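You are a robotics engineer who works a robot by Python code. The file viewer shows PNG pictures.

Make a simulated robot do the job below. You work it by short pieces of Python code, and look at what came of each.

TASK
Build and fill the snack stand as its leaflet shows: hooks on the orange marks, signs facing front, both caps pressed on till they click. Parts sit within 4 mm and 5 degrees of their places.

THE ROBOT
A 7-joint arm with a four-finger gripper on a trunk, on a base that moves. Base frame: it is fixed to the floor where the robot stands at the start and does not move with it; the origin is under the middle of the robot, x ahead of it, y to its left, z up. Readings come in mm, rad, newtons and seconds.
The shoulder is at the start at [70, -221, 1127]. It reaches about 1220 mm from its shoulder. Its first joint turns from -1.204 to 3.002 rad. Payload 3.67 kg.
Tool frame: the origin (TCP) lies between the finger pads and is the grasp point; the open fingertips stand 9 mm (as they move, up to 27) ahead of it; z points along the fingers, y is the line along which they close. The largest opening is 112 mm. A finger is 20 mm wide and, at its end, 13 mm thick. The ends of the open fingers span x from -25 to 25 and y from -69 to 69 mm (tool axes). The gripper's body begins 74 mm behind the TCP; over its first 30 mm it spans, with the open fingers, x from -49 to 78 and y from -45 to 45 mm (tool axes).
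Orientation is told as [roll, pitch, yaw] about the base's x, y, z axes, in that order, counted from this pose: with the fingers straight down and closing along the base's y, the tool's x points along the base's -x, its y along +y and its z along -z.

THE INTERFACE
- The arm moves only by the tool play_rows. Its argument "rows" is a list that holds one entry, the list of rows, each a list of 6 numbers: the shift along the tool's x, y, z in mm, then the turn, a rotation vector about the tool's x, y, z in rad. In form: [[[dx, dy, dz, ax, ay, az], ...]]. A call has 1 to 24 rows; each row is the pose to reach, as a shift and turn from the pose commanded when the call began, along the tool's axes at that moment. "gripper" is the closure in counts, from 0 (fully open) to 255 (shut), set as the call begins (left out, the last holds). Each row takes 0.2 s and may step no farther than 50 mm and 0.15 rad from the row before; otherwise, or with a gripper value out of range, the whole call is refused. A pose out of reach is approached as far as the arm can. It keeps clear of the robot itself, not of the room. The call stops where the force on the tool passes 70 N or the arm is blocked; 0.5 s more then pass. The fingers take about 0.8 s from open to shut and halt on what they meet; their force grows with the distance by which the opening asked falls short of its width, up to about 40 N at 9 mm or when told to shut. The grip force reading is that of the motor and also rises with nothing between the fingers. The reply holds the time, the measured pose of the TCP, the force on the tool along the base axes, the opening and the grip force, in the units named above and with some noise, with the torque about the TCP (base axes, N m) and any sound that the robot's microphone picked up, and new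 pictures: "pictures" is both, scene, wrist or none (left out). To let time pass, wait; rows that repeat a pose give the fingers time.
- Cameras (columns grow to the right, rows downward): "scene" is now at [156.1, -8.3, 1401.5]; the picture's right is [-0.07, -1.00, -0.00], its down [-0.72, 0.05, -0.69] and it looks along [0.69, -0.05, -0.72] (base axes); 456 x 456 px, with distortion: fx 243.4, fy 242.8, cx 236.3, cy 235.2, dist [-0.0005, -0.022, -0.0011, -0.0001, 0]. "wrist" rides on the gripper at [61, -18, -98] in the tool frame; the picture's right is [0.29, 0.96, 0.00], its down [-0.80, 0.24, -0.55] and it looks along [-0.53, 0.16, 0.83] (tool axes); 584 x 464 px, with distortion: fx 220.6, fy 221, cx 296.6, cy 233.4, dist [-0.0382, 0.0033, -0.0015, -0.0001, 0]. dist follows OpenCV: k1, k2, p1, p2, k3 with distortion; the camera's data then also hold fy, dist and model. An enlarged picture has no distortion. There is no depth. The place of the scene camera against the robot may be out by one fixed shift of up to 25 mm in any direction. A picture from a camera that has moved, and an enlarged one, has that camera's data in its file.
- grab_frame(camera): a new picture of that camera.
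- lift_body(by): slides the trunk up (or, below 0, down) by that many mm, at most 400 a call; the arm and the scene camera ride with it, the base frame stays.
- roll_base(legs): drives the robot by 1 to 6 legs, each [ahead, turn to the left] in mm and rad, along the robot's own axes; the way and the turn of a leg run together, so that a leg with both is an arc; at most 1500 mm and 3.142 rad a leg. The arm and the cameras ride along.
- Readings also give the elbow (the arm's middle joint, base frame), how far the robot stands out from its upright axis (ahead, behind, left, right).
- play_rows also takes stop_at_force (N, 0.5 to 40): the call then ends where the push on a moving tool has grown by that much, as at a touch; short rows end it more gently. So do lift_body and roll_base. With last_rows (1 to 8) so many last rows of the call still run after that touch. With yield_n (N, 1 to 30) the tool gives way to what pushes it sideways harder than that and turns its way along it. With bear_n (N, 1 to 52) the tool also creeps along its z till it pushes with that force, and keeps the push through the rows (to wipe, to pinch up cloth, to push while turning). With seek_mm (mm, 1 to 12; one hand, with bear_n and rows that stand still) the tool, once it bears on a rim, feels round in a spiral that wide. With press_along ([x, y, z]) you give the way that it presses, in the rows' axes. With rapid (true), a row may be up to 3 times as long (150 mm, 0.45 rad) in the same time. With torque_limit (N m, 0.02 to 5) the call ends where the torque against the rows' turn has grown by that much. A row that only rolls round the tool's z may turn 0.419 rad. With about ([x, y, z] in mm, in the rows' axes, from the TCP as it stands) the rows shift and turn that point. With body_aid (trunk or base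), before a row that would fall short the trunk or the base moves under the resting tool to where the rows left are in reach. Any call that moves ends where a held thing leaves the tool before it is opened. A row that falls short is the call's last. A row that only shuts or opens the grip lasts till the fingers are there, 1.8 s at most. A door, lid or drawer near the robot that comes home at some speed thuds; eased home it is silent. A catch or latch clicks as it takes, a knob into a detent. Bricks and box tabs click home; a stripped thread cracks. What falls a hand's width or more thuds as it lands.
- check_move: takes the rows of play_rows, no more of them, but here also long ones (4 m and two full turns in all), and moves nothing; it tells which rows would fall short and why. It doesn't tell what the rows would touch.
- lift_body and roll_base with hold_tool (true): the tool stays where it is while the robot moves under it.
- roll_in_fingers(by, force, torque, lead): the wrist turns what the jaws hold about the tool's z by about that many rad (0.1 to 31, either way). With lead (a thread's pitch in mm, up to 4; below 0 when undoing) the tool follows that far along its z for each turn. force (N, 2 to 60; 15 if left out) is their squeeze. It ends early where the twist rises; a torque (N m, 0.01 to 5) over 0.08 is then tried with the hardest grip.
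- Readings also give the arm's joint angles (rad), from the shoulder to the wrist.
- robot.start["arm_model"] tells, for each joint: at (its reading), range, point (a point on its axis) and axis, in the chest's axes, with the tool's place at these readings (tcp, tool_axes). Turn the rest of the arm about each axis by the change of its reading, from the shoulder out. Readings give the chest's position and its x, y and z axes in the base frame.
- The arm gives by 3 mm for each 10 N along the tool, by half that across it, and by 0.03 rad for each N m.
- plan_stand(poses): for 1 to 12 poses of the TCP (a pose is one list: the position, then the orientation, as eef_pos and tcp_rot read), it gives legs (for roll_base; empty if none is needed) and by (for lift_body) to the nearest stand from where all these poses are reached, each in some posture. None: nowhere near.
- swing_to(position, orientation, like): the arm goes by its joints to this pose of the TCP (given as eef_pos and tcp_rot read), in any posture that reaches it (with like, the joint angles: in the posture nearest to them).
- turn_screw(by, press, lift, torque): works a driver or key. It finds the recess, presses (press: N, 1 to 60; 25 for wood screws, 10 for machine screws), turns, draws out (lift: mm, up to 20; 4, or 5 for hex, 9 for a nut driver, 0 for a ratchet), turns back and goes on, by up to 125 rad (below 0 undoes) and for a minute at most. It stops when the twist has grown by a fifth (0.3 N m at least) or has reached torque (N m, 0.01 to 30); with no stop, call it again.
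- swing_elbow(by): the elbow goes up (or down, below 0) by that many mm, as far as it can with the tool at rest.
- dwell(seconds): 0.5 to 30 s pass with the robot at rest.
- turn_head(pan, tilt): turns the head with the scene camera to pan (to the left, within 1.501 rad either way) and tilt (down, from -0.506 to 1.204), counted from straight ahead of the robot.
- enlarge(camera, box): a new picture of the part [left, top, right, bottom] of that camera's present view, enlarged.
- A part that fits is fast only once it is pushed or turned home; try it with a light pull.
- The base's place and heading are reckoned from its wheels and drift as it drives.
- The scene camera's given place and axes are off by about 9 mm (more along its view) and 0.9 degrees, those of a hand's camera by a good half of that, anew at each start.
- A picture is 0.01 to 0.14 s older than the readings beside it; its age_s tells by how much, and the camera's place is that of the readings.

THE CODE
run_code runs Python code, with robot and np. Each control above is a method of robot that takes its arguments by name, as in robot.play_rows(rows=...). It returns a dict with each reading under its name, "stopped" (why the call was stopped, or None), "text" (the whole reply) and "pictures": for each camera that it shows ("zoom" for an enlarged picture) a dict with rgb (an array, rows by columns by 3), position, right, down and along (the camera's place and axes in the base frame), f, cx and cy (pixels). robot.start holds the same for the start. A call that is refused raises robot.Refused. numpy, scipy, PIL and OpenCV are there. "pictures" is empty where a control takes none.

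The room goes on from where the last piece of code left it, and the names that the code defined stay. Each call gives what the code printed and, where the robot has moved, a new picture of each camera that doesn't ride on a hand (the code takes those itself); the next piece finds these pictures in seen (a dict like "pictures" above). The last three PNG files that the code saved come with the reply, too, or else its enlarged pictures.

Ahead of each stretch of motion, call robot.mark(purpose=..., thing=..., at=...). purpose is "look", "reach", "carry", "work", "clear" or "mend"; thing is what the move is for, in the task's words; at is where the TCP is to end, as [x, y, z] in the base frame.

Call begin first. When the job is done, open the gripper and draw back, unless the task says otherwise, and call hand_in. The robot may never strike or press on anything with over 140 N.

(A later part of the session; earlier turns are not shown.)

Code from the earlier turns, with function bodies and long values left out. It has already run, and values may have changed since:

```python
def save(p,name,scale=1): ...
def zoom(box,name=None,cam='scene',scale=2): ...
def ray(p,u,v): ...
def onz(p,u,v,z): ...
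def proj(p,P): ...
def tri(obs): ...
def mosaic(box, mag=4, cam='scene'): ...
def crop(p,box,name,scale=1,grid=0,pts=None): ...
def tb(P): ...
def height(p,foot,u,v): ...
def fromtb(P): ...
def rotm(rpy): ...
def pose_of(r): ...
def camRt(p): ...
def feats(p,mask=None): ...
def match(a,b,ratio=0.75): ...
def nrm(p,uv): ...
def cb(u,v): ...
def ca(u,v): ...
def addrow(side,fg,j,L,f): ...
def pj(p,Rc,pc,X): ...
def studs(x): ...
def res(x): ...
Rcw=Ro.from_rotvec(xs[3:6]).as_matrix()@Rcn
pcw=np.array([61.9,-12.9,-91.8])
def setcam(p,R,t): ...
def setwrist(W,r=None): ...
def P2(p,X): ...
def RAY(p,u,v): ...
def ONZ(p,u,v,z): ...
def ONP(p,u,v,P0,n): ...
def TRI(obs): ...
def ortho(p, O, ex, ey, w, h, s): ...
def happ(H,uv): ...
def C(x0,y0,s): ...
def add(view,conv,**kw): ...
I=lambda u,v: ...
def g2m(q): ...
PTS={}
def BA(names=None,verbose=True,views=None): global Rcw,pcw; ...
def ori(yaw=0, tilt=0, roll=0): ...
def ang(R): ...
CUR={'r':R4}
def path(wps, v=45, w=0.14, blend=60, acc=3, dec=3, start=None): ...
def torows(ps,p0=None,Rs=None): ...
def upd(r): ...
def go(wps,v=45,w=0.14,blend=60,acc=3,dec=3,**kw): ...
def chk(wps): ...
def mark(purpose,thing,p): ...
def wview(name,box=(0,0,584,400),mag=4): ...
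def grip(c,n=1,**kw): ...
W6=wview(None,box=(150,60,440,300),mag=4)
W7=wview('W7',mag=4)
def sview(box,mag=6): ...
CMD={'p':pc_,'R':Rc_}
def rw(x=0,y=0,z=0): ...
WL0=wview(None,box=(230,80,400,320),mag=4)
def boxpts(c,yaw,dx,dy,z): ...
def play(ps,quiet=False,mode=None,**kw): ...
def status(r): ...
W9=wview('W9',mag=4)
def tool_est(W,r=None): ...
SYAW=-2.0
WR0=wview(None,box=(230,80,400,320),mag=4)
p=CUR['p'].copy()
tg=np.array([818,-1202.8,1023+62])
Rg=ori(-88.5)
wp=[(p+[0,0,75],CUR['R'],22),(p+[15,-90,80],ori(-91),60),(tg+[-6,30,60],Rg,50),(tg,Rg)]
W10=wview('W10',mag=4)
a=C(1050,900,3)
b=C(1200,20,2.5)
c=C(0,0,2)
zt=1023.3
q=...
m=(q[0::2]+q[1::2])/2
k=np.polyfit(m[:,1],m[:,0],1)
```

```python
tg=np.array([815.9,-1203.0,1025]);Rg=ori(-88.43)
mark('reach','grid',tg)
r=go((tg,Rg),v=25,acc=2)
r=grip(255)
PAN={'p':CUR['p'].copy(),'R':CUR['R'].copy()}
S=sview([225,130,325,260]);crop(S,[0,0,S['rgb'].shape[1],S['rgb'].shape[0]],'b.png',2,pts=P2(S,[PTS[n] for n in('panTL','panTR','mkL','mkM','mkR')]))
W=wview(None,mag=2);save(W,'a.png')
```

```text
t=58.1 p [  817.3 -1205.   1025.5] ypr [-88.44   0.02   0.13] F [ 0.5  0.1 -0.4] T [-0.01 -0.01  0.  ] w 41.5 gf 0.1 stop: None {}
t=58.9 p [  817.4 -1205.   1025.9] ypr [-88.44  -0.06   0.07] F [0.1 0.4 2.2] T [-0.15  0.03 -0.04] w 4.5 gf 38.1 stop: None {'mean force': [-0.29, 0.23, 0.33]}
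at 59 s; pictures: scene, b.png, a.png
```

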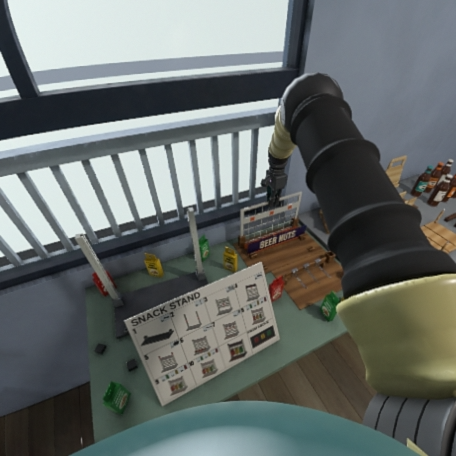

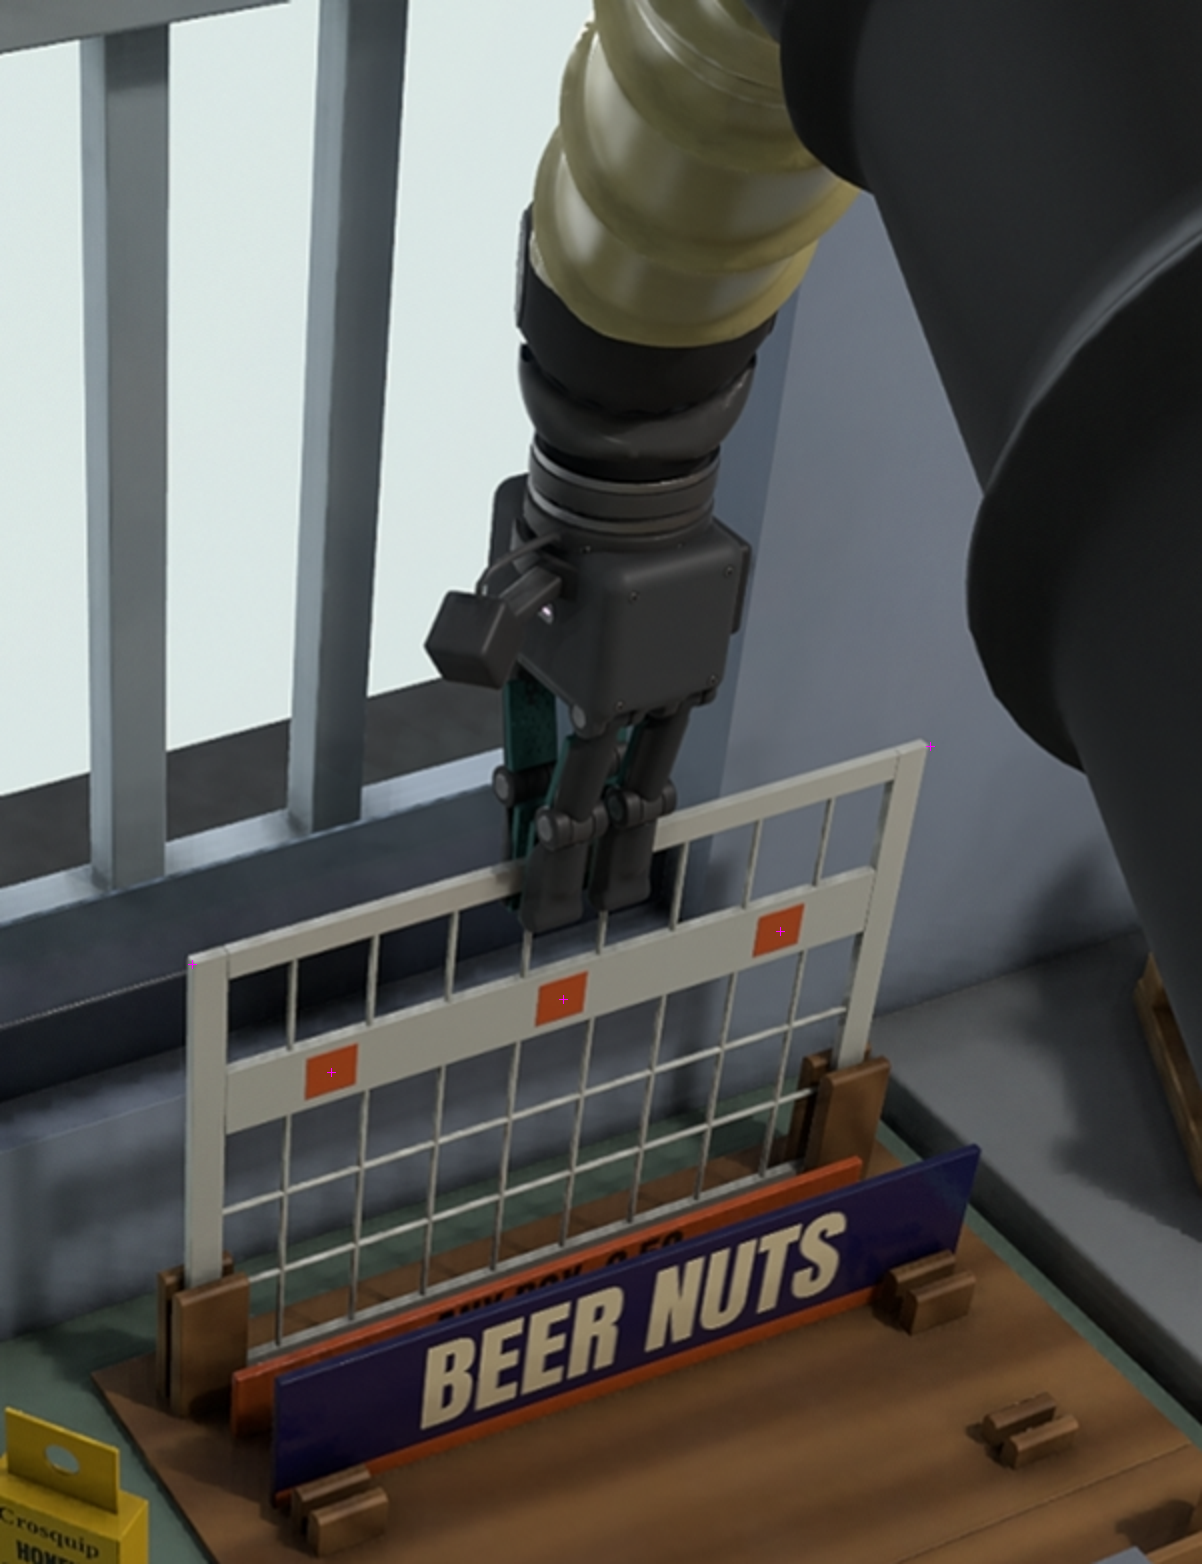

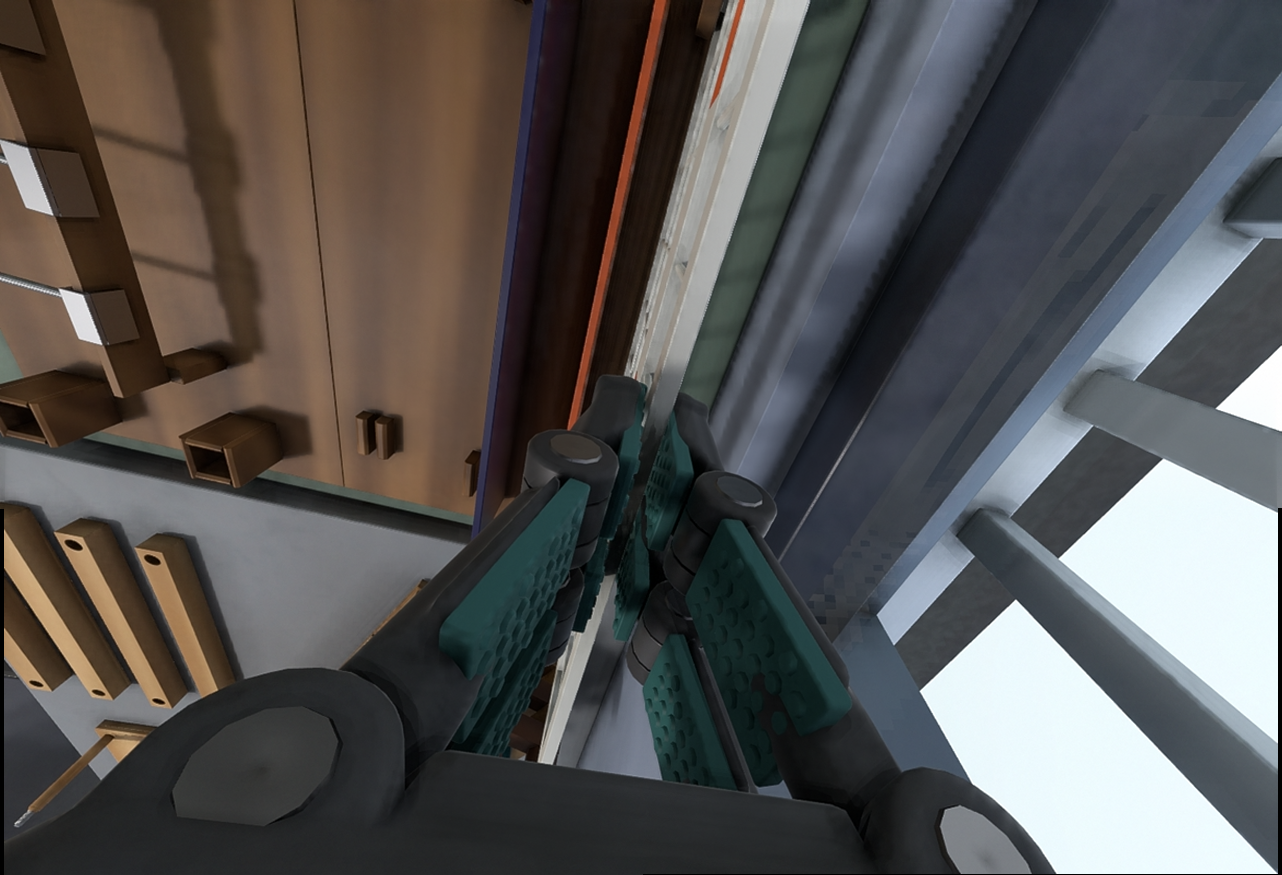

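```python
pc_pan=np.array([815.9,-1203.0,1023.6])
PAN['c']=PAN['R'].T@(pc_pan-PAN['p']);PAN['c'][1]=0;print(PAN['c'])
p=CUR['p'].copy();Rt=ori(-92.25)
hover=np.array([708.4,-640.2,1171.5+220+10])-Rt@PAN['c'];print(hover)
wp=[(p+[0,0,100],CUR['R'],15),(np.array([795,-1160,1400]),ori(-89),100),(np.array([712,-760,1445]),ori(-92),100),(hover+[0,0,30],Rt,25),(hover,Rt)]
chk(wp)
mark('carry','grid',hover)
r=go(wp,v=46,acc=4)
S=sview([55,135,230,260]);
def panpts():
    return [CUR['p']+CUR['R']@(PAN['c']+[x,y,z]) for x in(161.3,-161.3) for y in(-2.5,) for z in(0,220)]
crop(S,[0,0,S['rgb'].shape[1],S['rgb'].shape[0]],'b.png',1.7,pts=P2(S,panpts()+boxpts([715,-472.5],SYAW,20,20,1171.5)+boxpts([701.8,-808],SYAW,20,20,1171.5)))
W=wview(None,mag=2);save(W,'a.png')
print(CMD['p'],ang(CMD['R']))
```

```text
[2.036 0.    2.255]
[ 708.32  -642.235 1403.755]
every row is in reach
t=64.0 p [ 707.1 -639.6 1402.5] ypr [-92.32   0.15  -0.13] F [ 0.2 -0.9 -2.9] T [-0.01 -0.   -0.01] w 4.5 gf 38.0 stop: None {}
[ 708.32  -642.235 1403.755] [-92.25  -0.     0.  ]
at 64 s; pictures: scene, b.png, a.png
```

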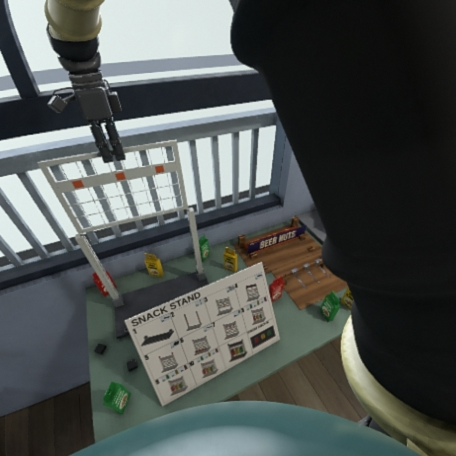

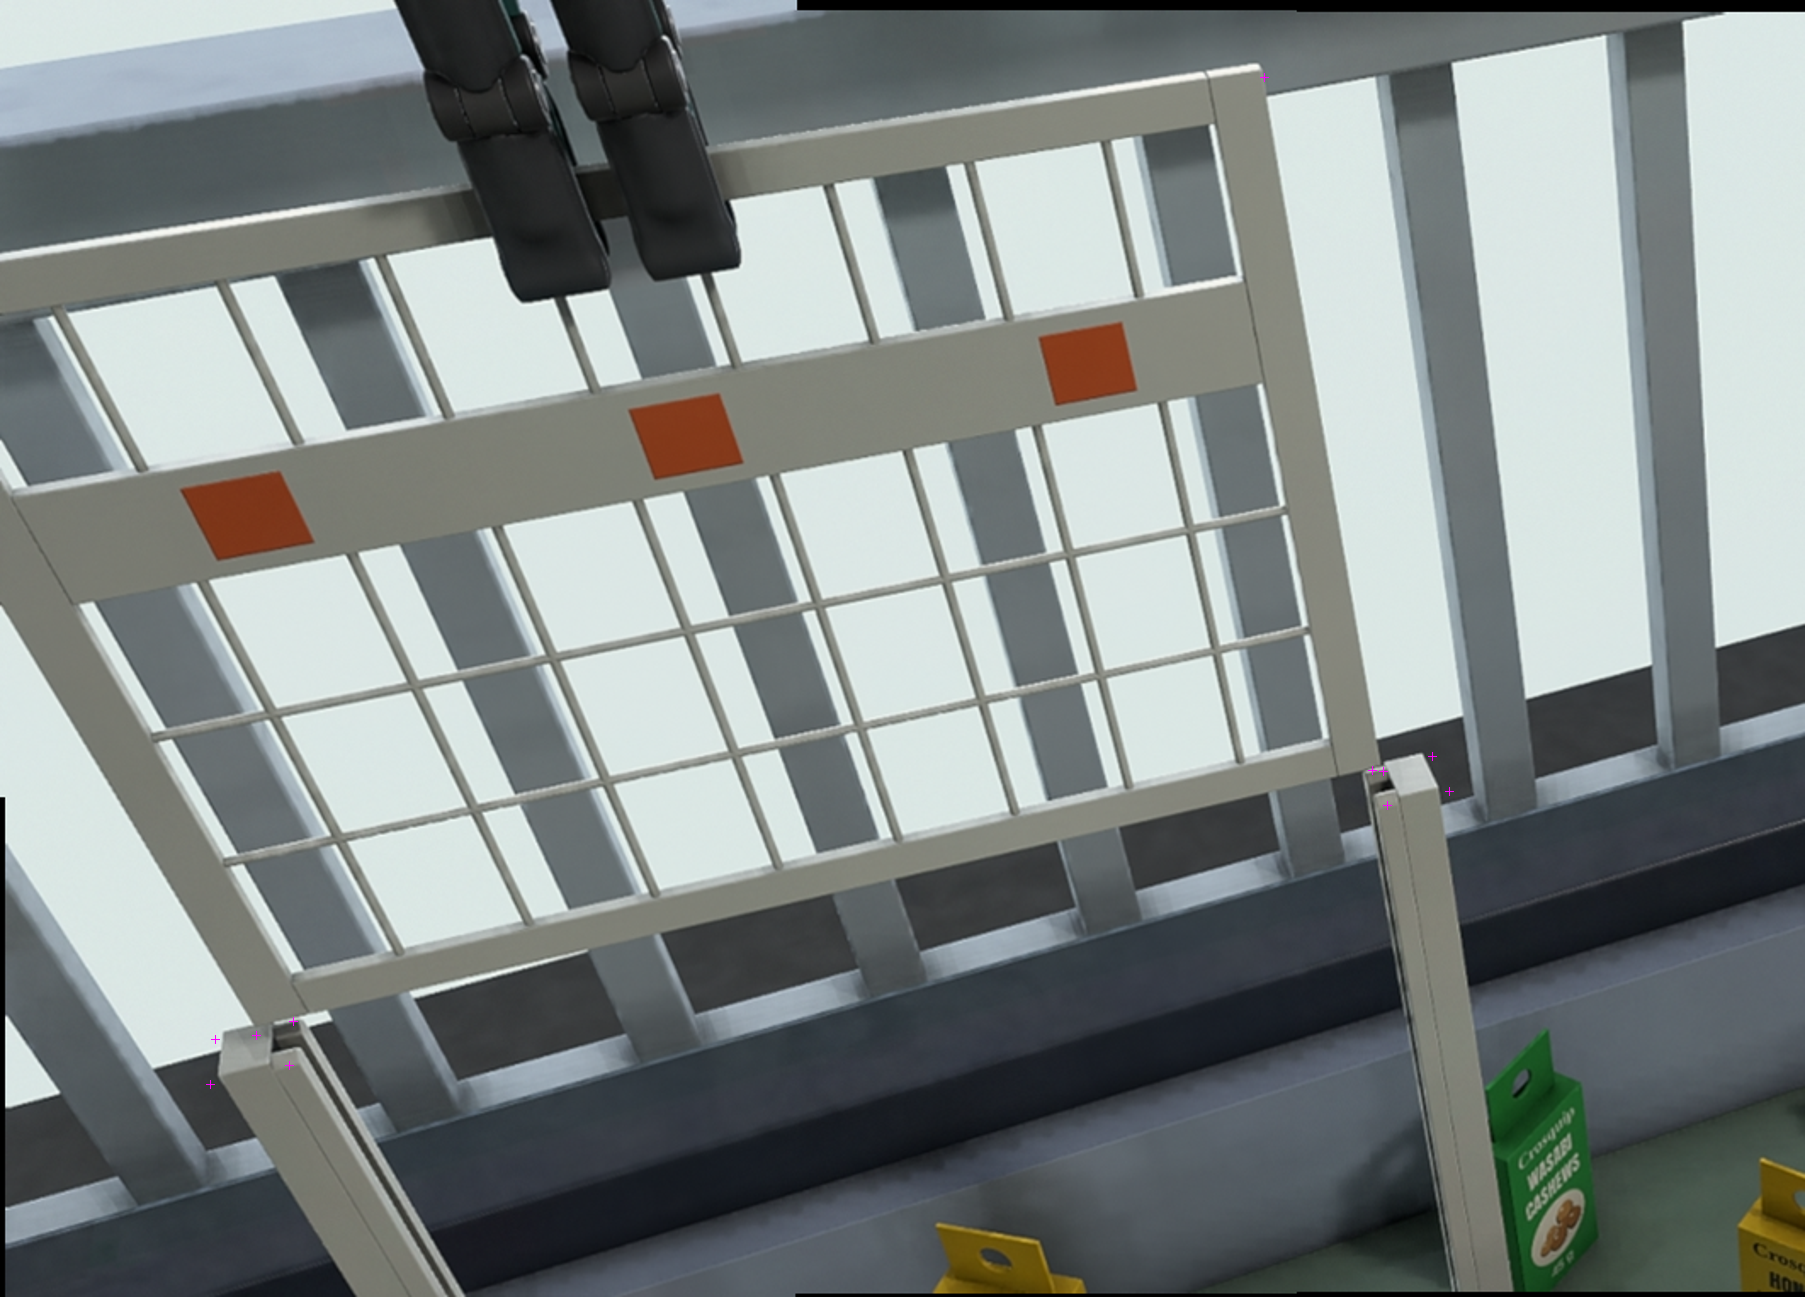

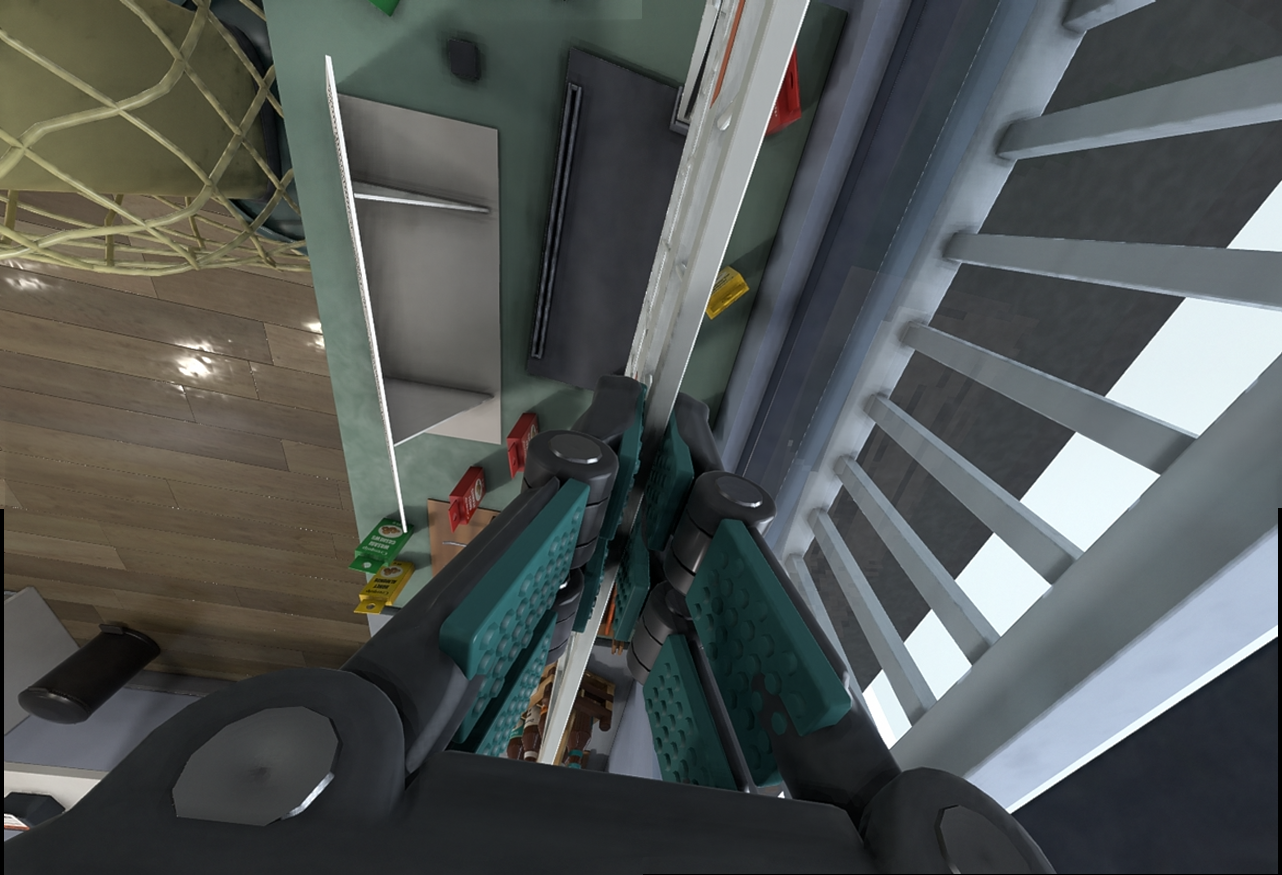

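```python
crop(S,[100,550,220,670],'a.png',9)
crop(S,[760,400,880,520],'b.png',9)
Wz=wview(None,box=(290,0,387,77),mag=6);save(Wz,'c.png',2)
def intool(W,u,v,z):
    d=Rcw@np.array([(u-W['cx'])/W['f'],(v-W['cy'])/W['f'],1]);return pcw+d*(z-pcw[2])/d[2]
print('W6',intool(W6,454,855,-18.7),intool(W6,620,893,-18.7))
print('W7',intool(W7,861/.75,869/.75,-18.7),intool(W7,993/.75,892/.75,-18.7))
print('WL0',intool(WL0,138/1.3,996/1.3,-18.7),intool(WL0,358/1.3,1045/1.3,-18.7))
print('W9',intool(W9,859/.75,871/.75,-18.7),intool(W9,988/.75,898/.75,-18.7))
print('WR0',intool(WR0,135/1.3,1011/1.3,-18.7),intool(WR0,347/1.3,1058/1.3,-18.7))
```

```text
W6 [ -8.539  -9.85  -18.7  ] [ -8.955   9.727 -18.7  ]
W7 [ -8.419  -9.364 -18.7  ] [ -7.386  10.997 -18.7  ]
WL0 [ -8.981 -10.667 -18.7  ] [ -9.259   9.248 -18.7  ]
W9 [ -8.899  -9.574 -18.7  ] [ -8.824  10.635 -18.7  ]
WR0 [-10.789 -10.594 -18.7  ] [-11.093   8.762 -18.7  ]
at 64 s; pictures: a.png, b.png, c.png
```

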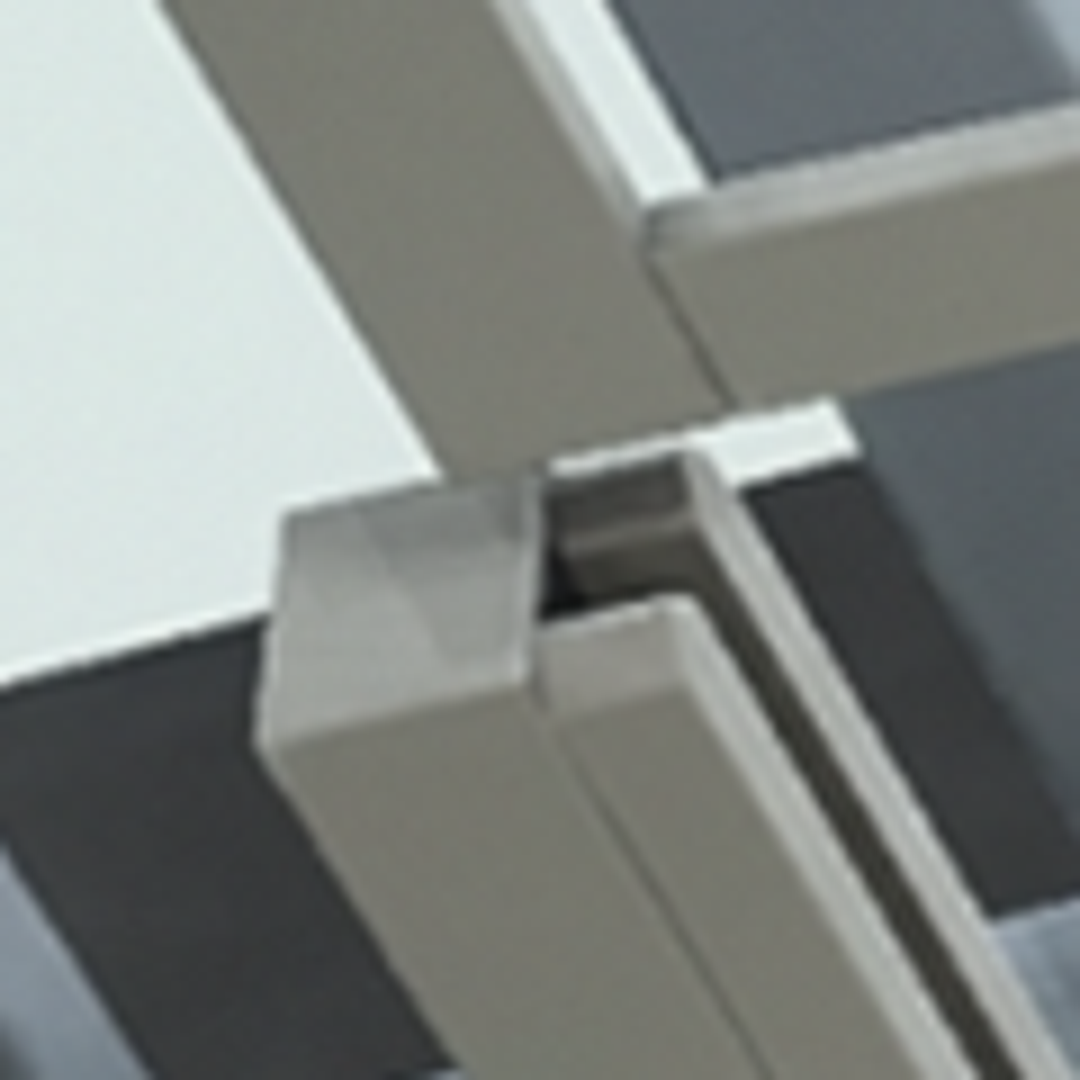

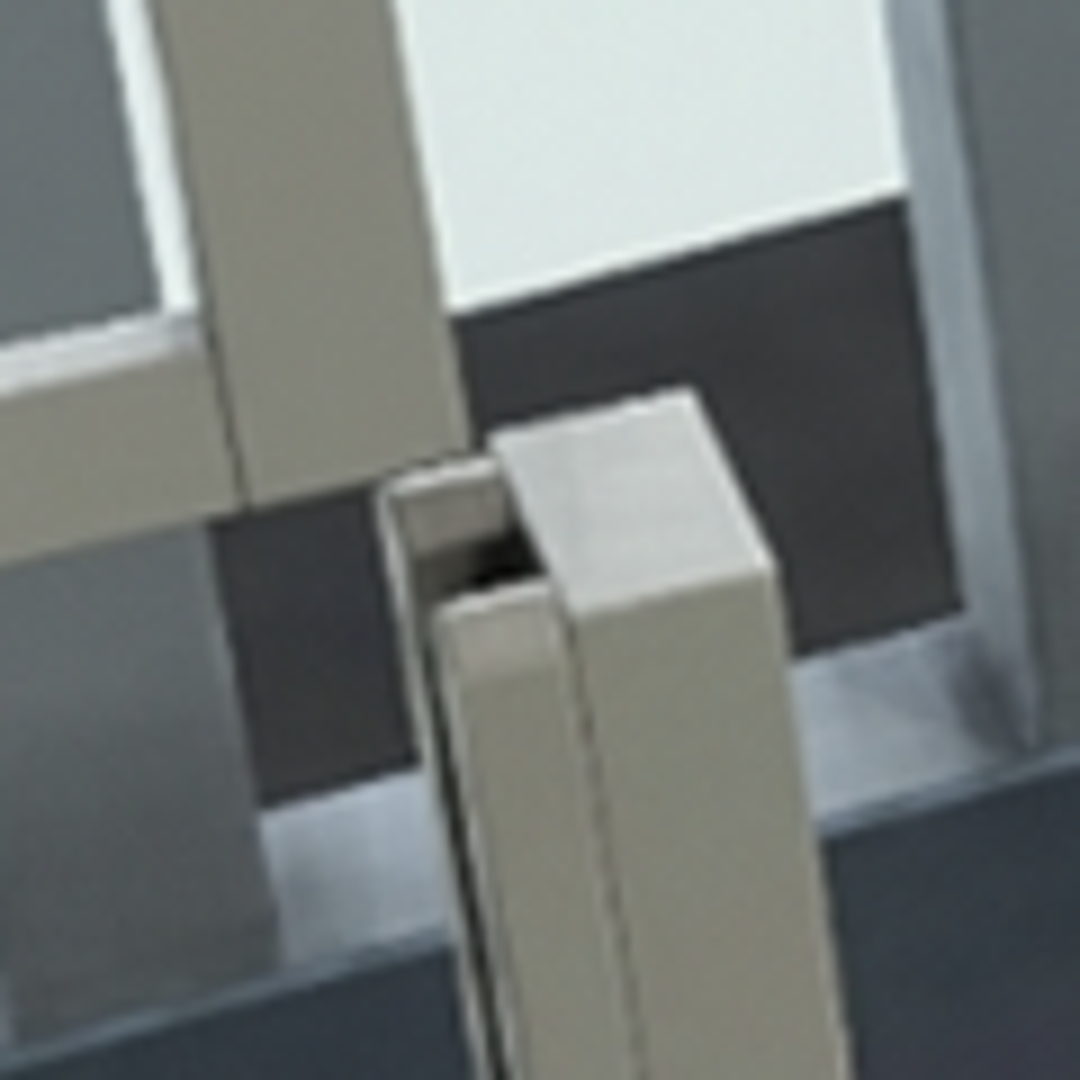

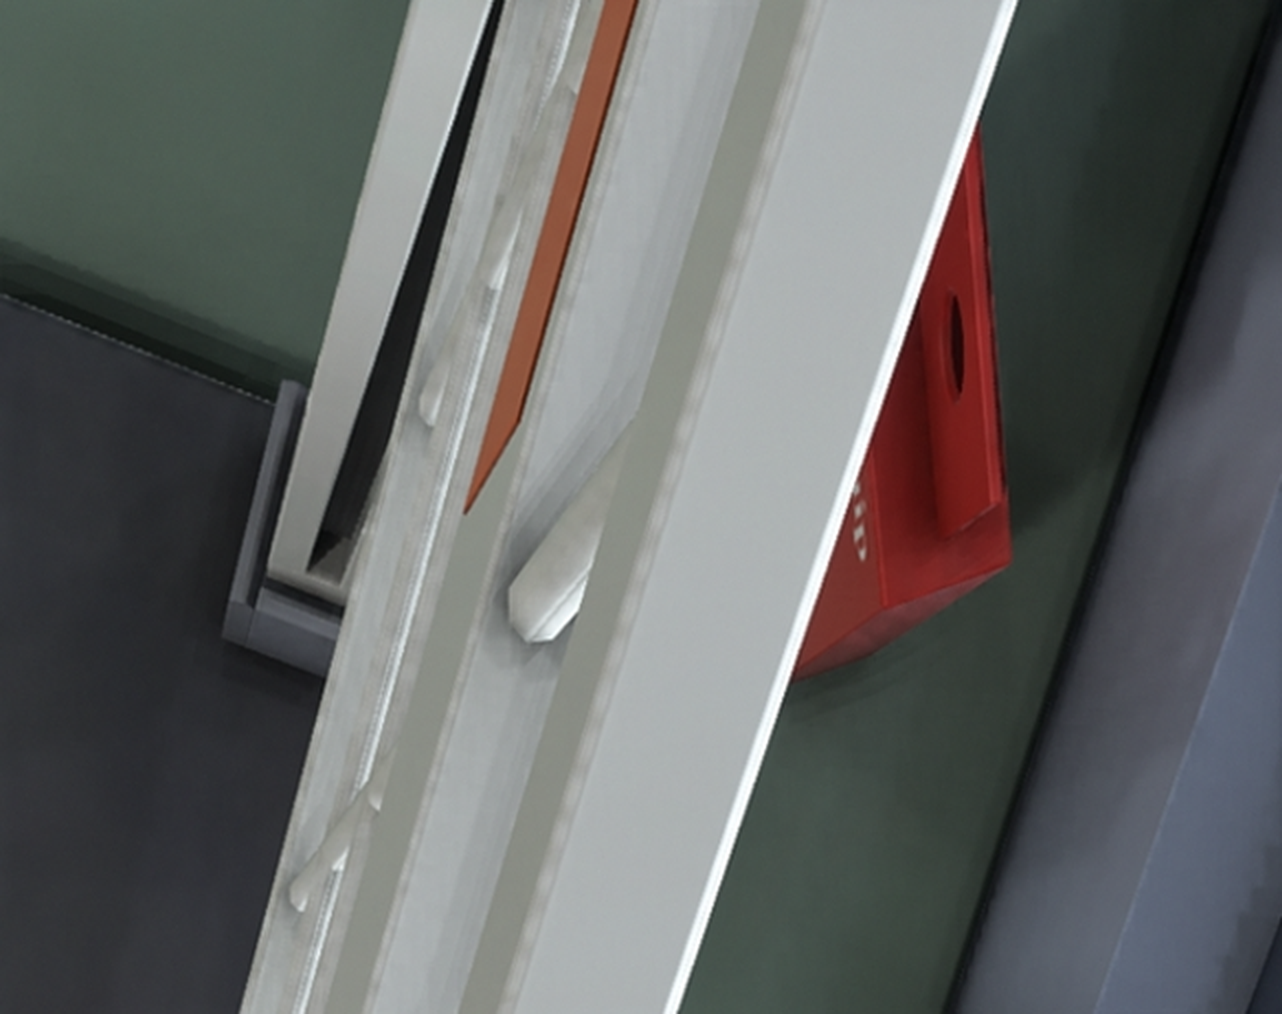

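```python
a=C(100,550,9);b=C(760,400,9)
PL=np.array([ONZ(S,*a(*u),1172) for u in [(260,745),(284,512),(528,680),(545,462)]]);PR=np.array([ONZ(S,*b(*u),1172) for u in [(772,566),(693,389),(577,617),(491,436)]])
print(PL,PR,sep='\n')
n=CUR['R'][:,1];P0=CUR['p']-2.5*n
print('panel',[ONP(S,*q,P0,n).round(1) for q in (a(447,484),a(733,410),b(250,507),b(470,448),(1261/1.7,71/1.7))])
print('marks',[ONP(S,u/1.7,v/1.7,P0,n).round(1) for u,v in ((247,516),(686,436),(1088,364))])
print('rail top/bottom, bar bottom',[ONP(S,u/1.7,v/1.7,P0,n).round(1) for u,v in ((1240,283),(1261,383),(1213,123),(16,497))])
print('wires',[ONP(S,u/1.7,v/1.7,P0-(-2.5)*n,n).round(1) for u,v in ((143,467),(299,442),(447,415),(595,390),(738,366),(875,342),(1008,319),(1139,296))])
c=C(0,0,2)
print('bottom edge in tool',intool(Wz,*c(243,1005),222.3),intool(Wz,*c(478,75),222.3))
print('top edge in tool',intool(Wz,*c(530,1005),2.3),intool(Wz,*c(680,1005),2.3),intool(Wz,*c(828,5),2.3),intool(Wz,*c(1016,5),2.3))
print('left post lip', [ONP(Wz,*c(*u),[0,-485.5,0],np.array([0,1,0])).round(1) for u in ((268,575),(408,3),(310,565),(490,3))])
```

```text
[[ 707.443 -464.422 1172.   ]
 [ 727.149 -465.035 1172.   ]
 [ 707.089 -477.261 1172.   ]
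 [ 725.719 -477.799 1172.   ]]
[[ 694.309 -814.894 1172.   ]
 [ 713.583 -815.803 1172.   ]
 [ 694.302 -802.74  1172.   ]
 [ 714.058 -803.17  1172.   ]]
panel [array([ 710.6, -477.7, 1183. ]), array([ 710.1, -491.6, 1183.5]), array([ 698.2, -785.3, 1183. ]), array([ 697.6, -798.7, 1183.6]), array([ 698.2, -798.2, 1402.2])]
marks [array([ 708.6, -536.2, 1332.2]), array([ 704.5, -638. , 1332.5]), array([ 700.4, -739.7, 1332.4])]
rail top/bottom, bar bottom [array([ 698.6, -783.2, 1347.4]), array([ 698.5, -783.8, 1317.9]), array([ 698.7, -783.9, 1391. ]), array([ 710.4, -492.9, 1347.2])]
wires [array([ 711.8, -519.9, 1348. ]), array([ 710.4, -553.7, 1347.5]), array([ 709.1, -587.1, 1347.8]), array([ 707.7, -621.3, 1347.6]), array([ 706.3, -655.4, 1347.4]), array([ 705. , -689.1, 1347.5]), array([ 703.6, -722.7, 1347.4]), array([ 702.2, -756.8, 1347.5])]
bottom edge in tool [ 76.992  -2.653 222.3  ] [142.372  -3.424 222.3  ]
top edge in tool [68.479 -1.387  2.3  ] [69.725  2.799  2.3  ] [89.434 -1.713  2.3  ] [90.774  2.772  2.3  ]
left post lip [array([ 703.9, -485.5,  853. ]), array([ 702.5, -485.5, 1142.5]), array([ 710.5, -485.5,  874.7]), array([ 709.6, -485.5, 1149.5])]
at 64 s; pictures: none, as the robot has not moved
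```

```python
mark('carry','grid',CUR['p']+[1,-2,-313])
r=go((CUR['p']+[1.0,-1.6,-7],CUR['R']),v=10,acc=1,dec=1)
S=sview([55,135,230,260]);crop(S,[100,550,220,670],'a.png',7);crop(S,[760,400,880,520],'b.png',7)
print(CMD['p'],r['chest position'])
```

```text
t=64.7 p [ 709.8 -641.4 1394.7] ypr [-92.32   0.19  -0.23] F [-0.4  0.1 -4.1] T [ 0.02 -0.01 -0.01] w 4.5 gf 38.1 stop: None {}
[ 709.32  -643.835 1396.755] [379.2, -508.9, 1387.4]
at 65 s; pictures: scene, a.png, b.png
```

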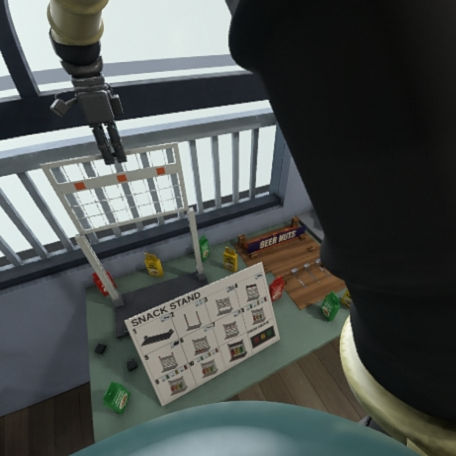

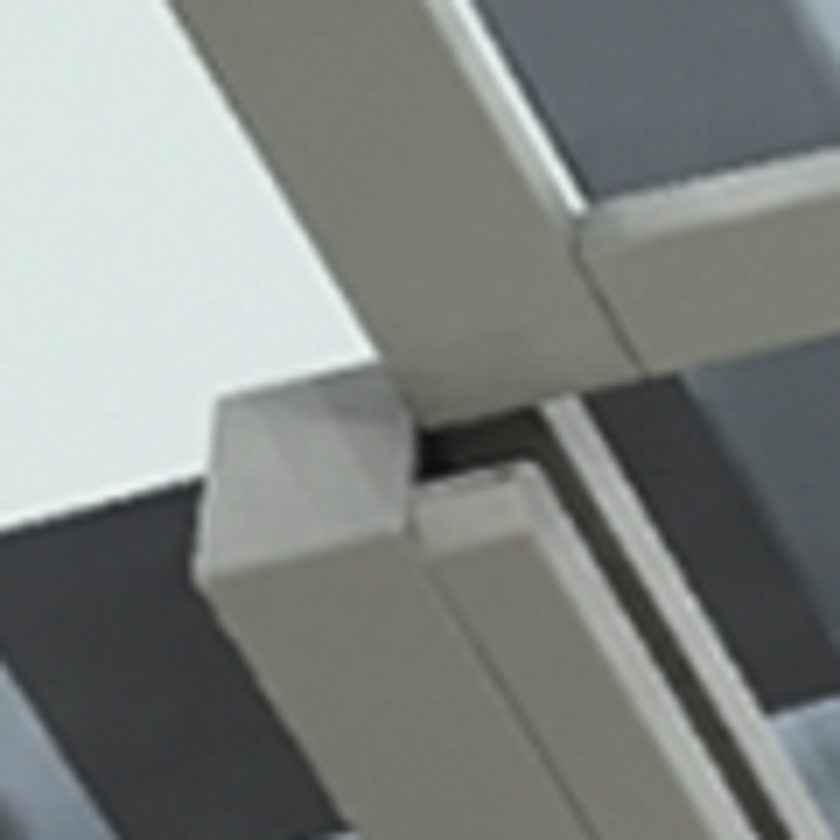

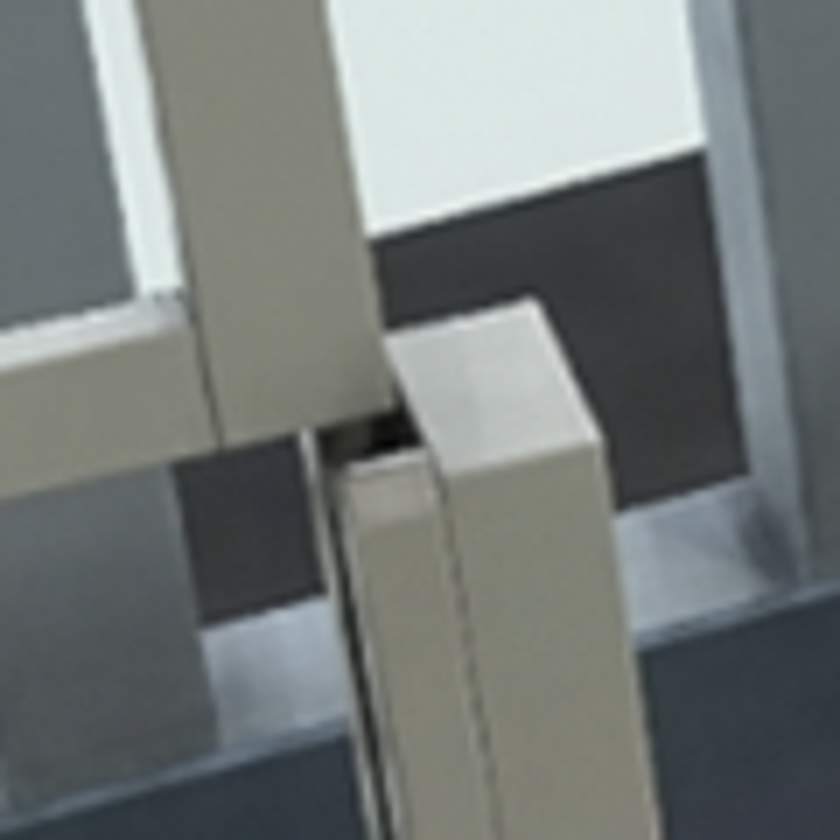

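```python
p=CUR['p'].copy();Rg=CUR['R'].copy()
r=go((p+[-0.4,0,-30],Rg),v=5,acc=1,dec=0,stop_at_force=6)
S=sview([55,135,230,260]);crop(S,[100,550,220,670],'a.png',7);crop(S,[760,400,880,520],'b.png',7)
```

```text
t=66.4 p [ 708.3 -640.9 1365.5] ypr [-92.31   0.22  -0.26] F [ 0.1 -0.1 -4.3] T [ 0.01 -0.04  0.01] w 4.5 gf 38.5 stop: None {}
at 66 s; pictures: scene, a.png, b.png
```

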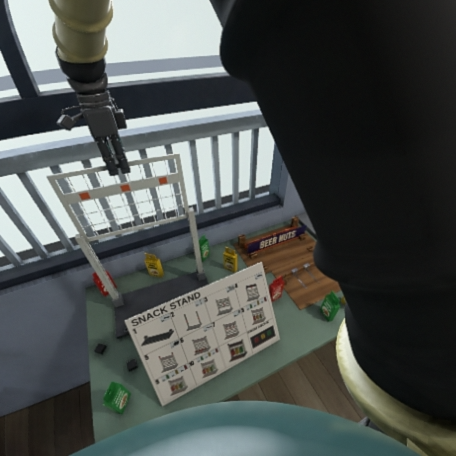

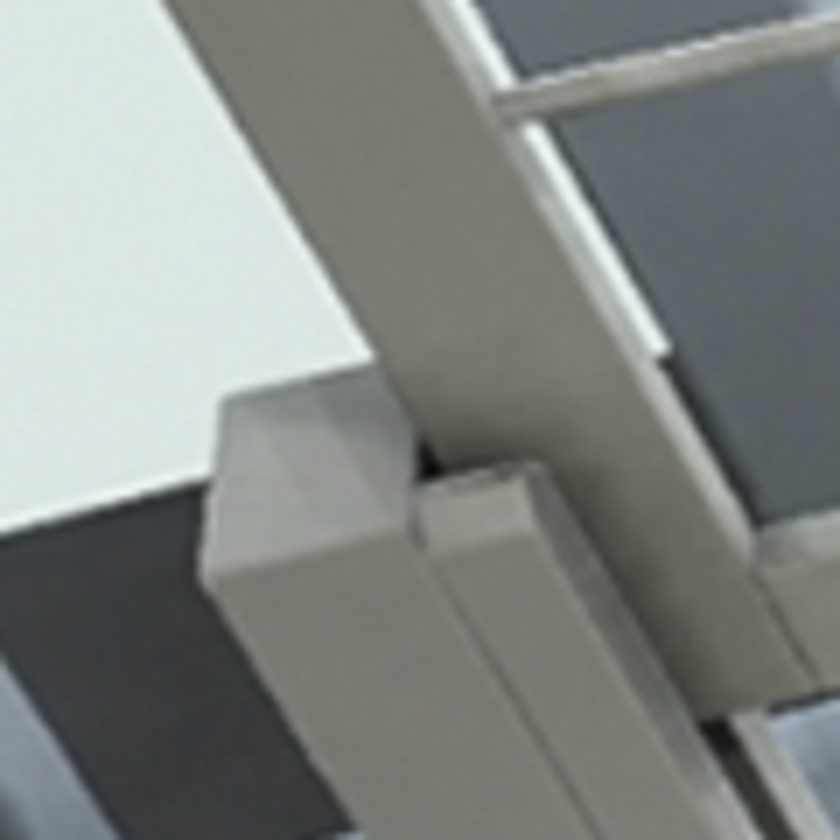

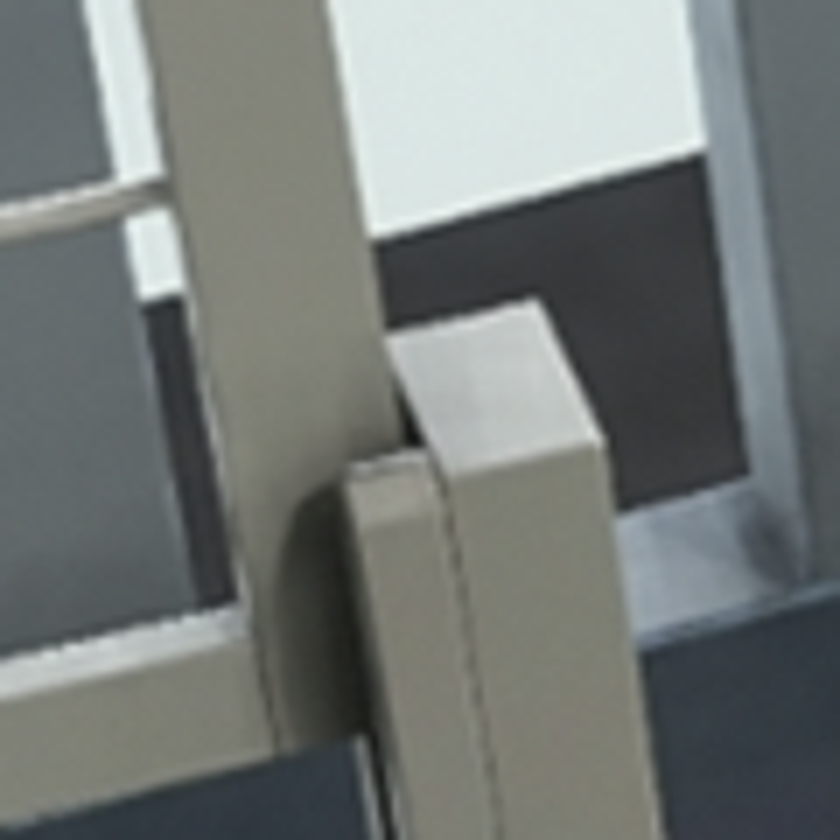

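```python
Rg=ori(-92.15,0.1,-0.05)
r=go((np.array([708.3,-641.8,1102]),Rg),v=30,acc=2,dec=3,mode='inc')
if not r['stopped']:
    r=go((CUR['p']+[0,0,-24],CUR['R']),v=4,acc=1,dec=0,stop_at_force=7)
S=sview([55,170,230,320]);save(S,'a.png',1.5)
```

```text
t=69.1 p [ 706.5 -641.6 1102.4] ypr [-92.2    0.08  -0.11] F [-0.1  0.2 -4.1] T [-0.03 -0.06  0.05] w 4.5 gf 38.4 stop: None {}
t=70.7 p [ 709.2 -642.2 1089.4] ypr [-92.18   0.01  -0.05] F [-1.  -1.1 -1.2] T [ 0.28 -0.    0.03] w 4.5 gf 37.7 stop: stopped in row 6: the force on the tool changed by as much as was asked; the commanded pos {}
at 71 s; pictures: scene, a.png
```

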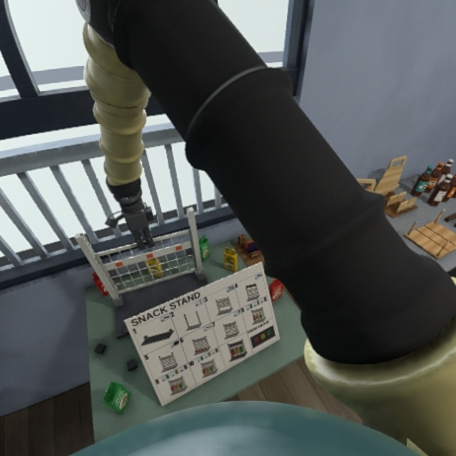

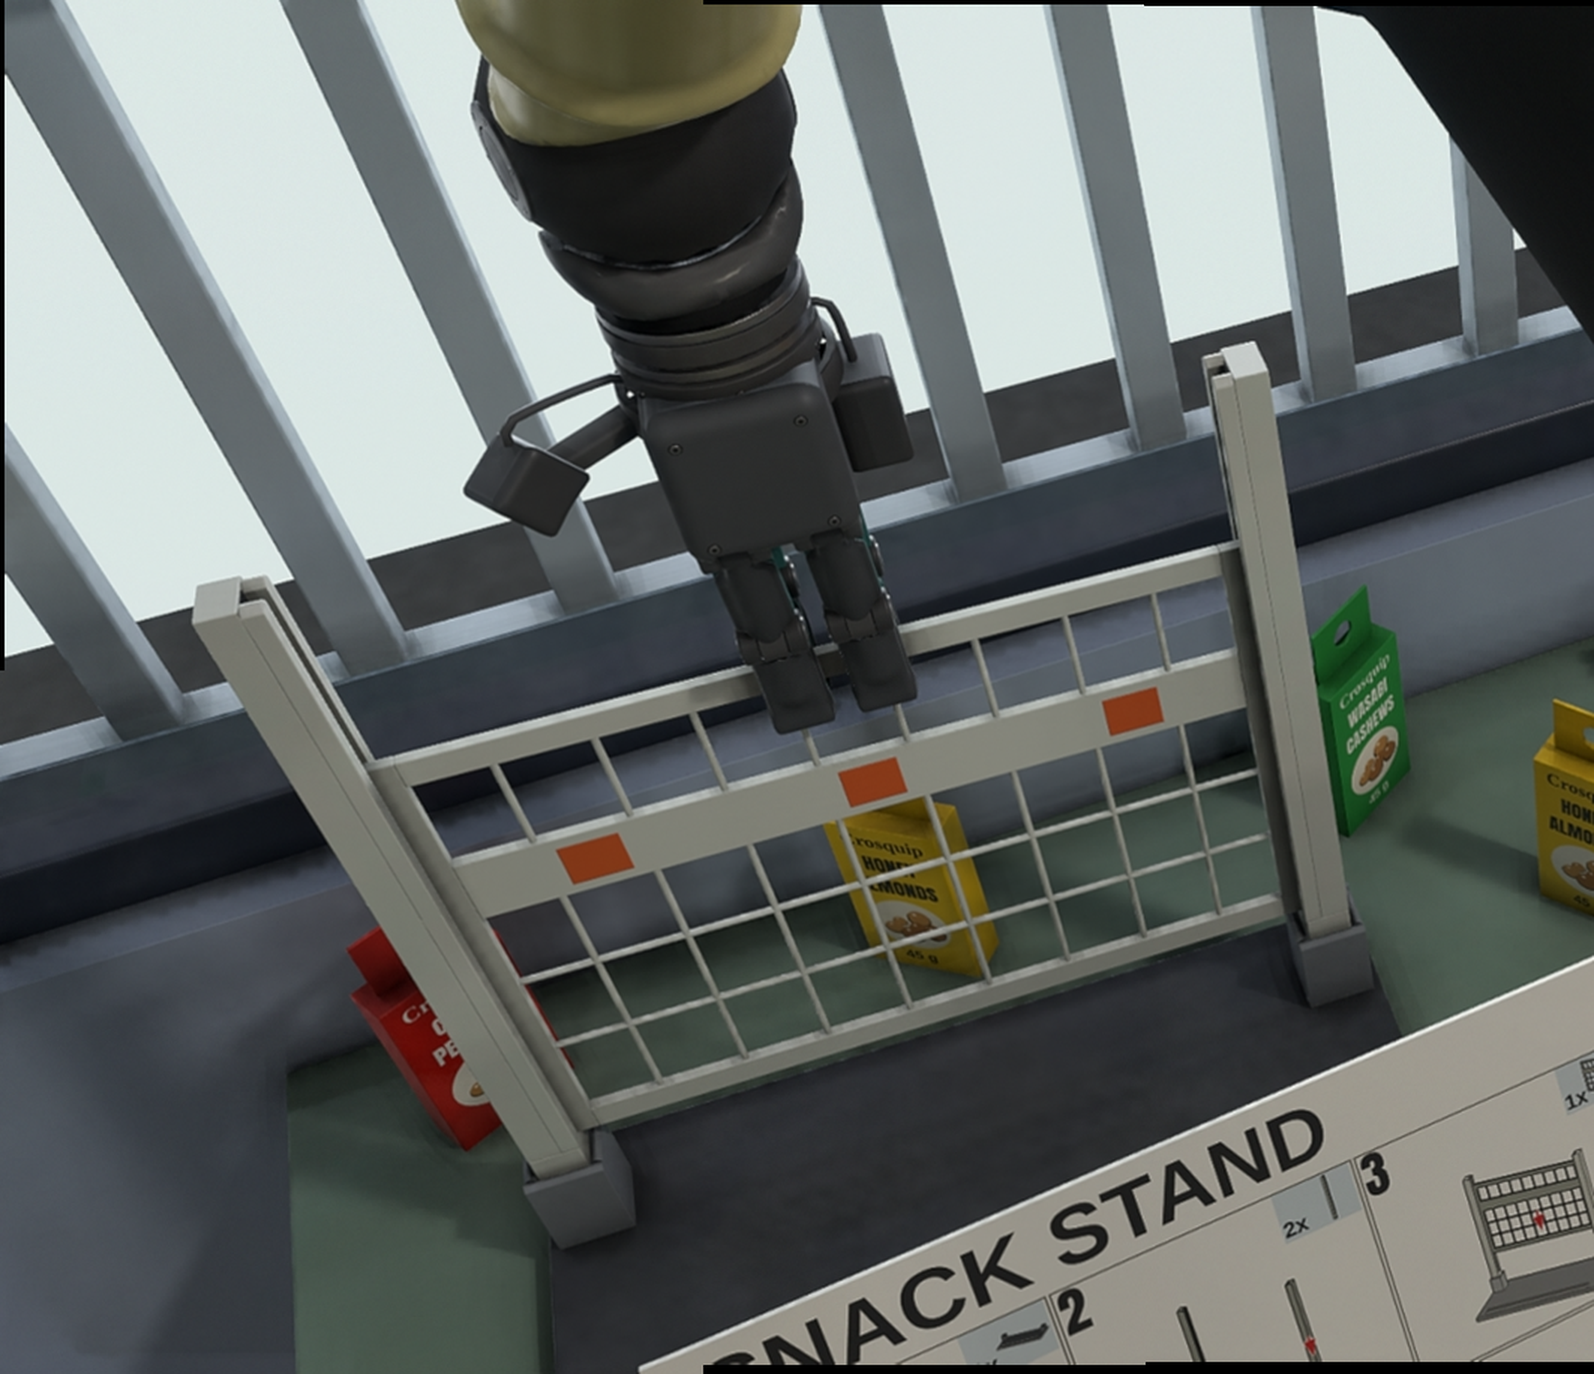

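```python
mark('clear','grid',CUR['p']+[0,0,130])
r=grip(190)
p=CUR['p'].copy()
tg=np.array([745.8,-1207.4,873+55]);Rg=ori(-89.4)
wp=[(p+[0,0,75],CUR['R'],30),(p+[5,-70,150],ori(-92),50),(np.array([730,-930,1235]),ori(-91),80),(tg+[0,20,110],Rg,90),(tg,Rg)]
ps=path(wp,v=49,acc=2)
print([(q[0].round(0).tolist()) for q in ps])
```

```text
t=71.2 p [ 707.9 -641.5 1088.7] ypr [-92.16   0.07   0.03] F [ 0.4 -0.3 -0.6] T [-0.01  0.01  0.02] w 28.9 gf 0.0 stop: None {'mean force': [-0.21, 0.0, -0.61]}
[[708.0, -641.0, 1112.0], [708.0, -645.0, 1158.0], [710.0, -671.0, 1196.0], [713.0, -707.0, 1225.0], [716.0, -751.0, 1238.0], [720.0, -797.0, 1237.0], [723.0, -843.0, 1236.0], [727.0, -889.0, 1233.0], [730.0, -934.0, 1220.0], [733.0, -975.0, 1199.0], [735.0, -1012.0, 1172.0], [737.0, -1049.0, 1144.0], [740.0, -1086.0, 1116.0], [742.0, -1123.0, 1087.0], [744.0, -1155.0, 1055.0], [745.0, -1181.0, 1016.0], [746.0, -1198.0, 973.0], [746.0, -1205.0, 943.0], [746.0, -1207.0, 928.0]]
at 71 s; pictures: scene
```

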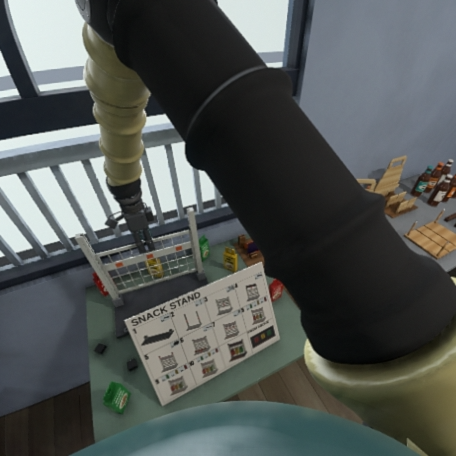

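```python
mark('reach','header sign',tg)
r=play(ps)
W11=wview('W11',mag=4)
crop(W11,[0,0,W11['rgb'].shape[1],W11['rgb'].shape[0]],'a.png',0.75,pts=P2(W11,list(PTS.values())))
crop(W11,[1000,900,1350,1500],'b.png',2.5)
crop(W11,[1150,20,1650,620],'c.png',2)
print(CMD['p'],ang(CMD['R']))
```

```text
t=75.6 p [  743.2 -1205.3   926. ] ypr [-89.65   0.15  -0.15] F [-0.7 -0.3 -0.1] T [0.03 0.01 0.03] w 28.9 gf 0.1 stop: None {}
[  745.8 -1207.4   928. ] [-89.4  -0.    0. ]
at 76 s; pictures: scene, a.png, b.png, c.png
```

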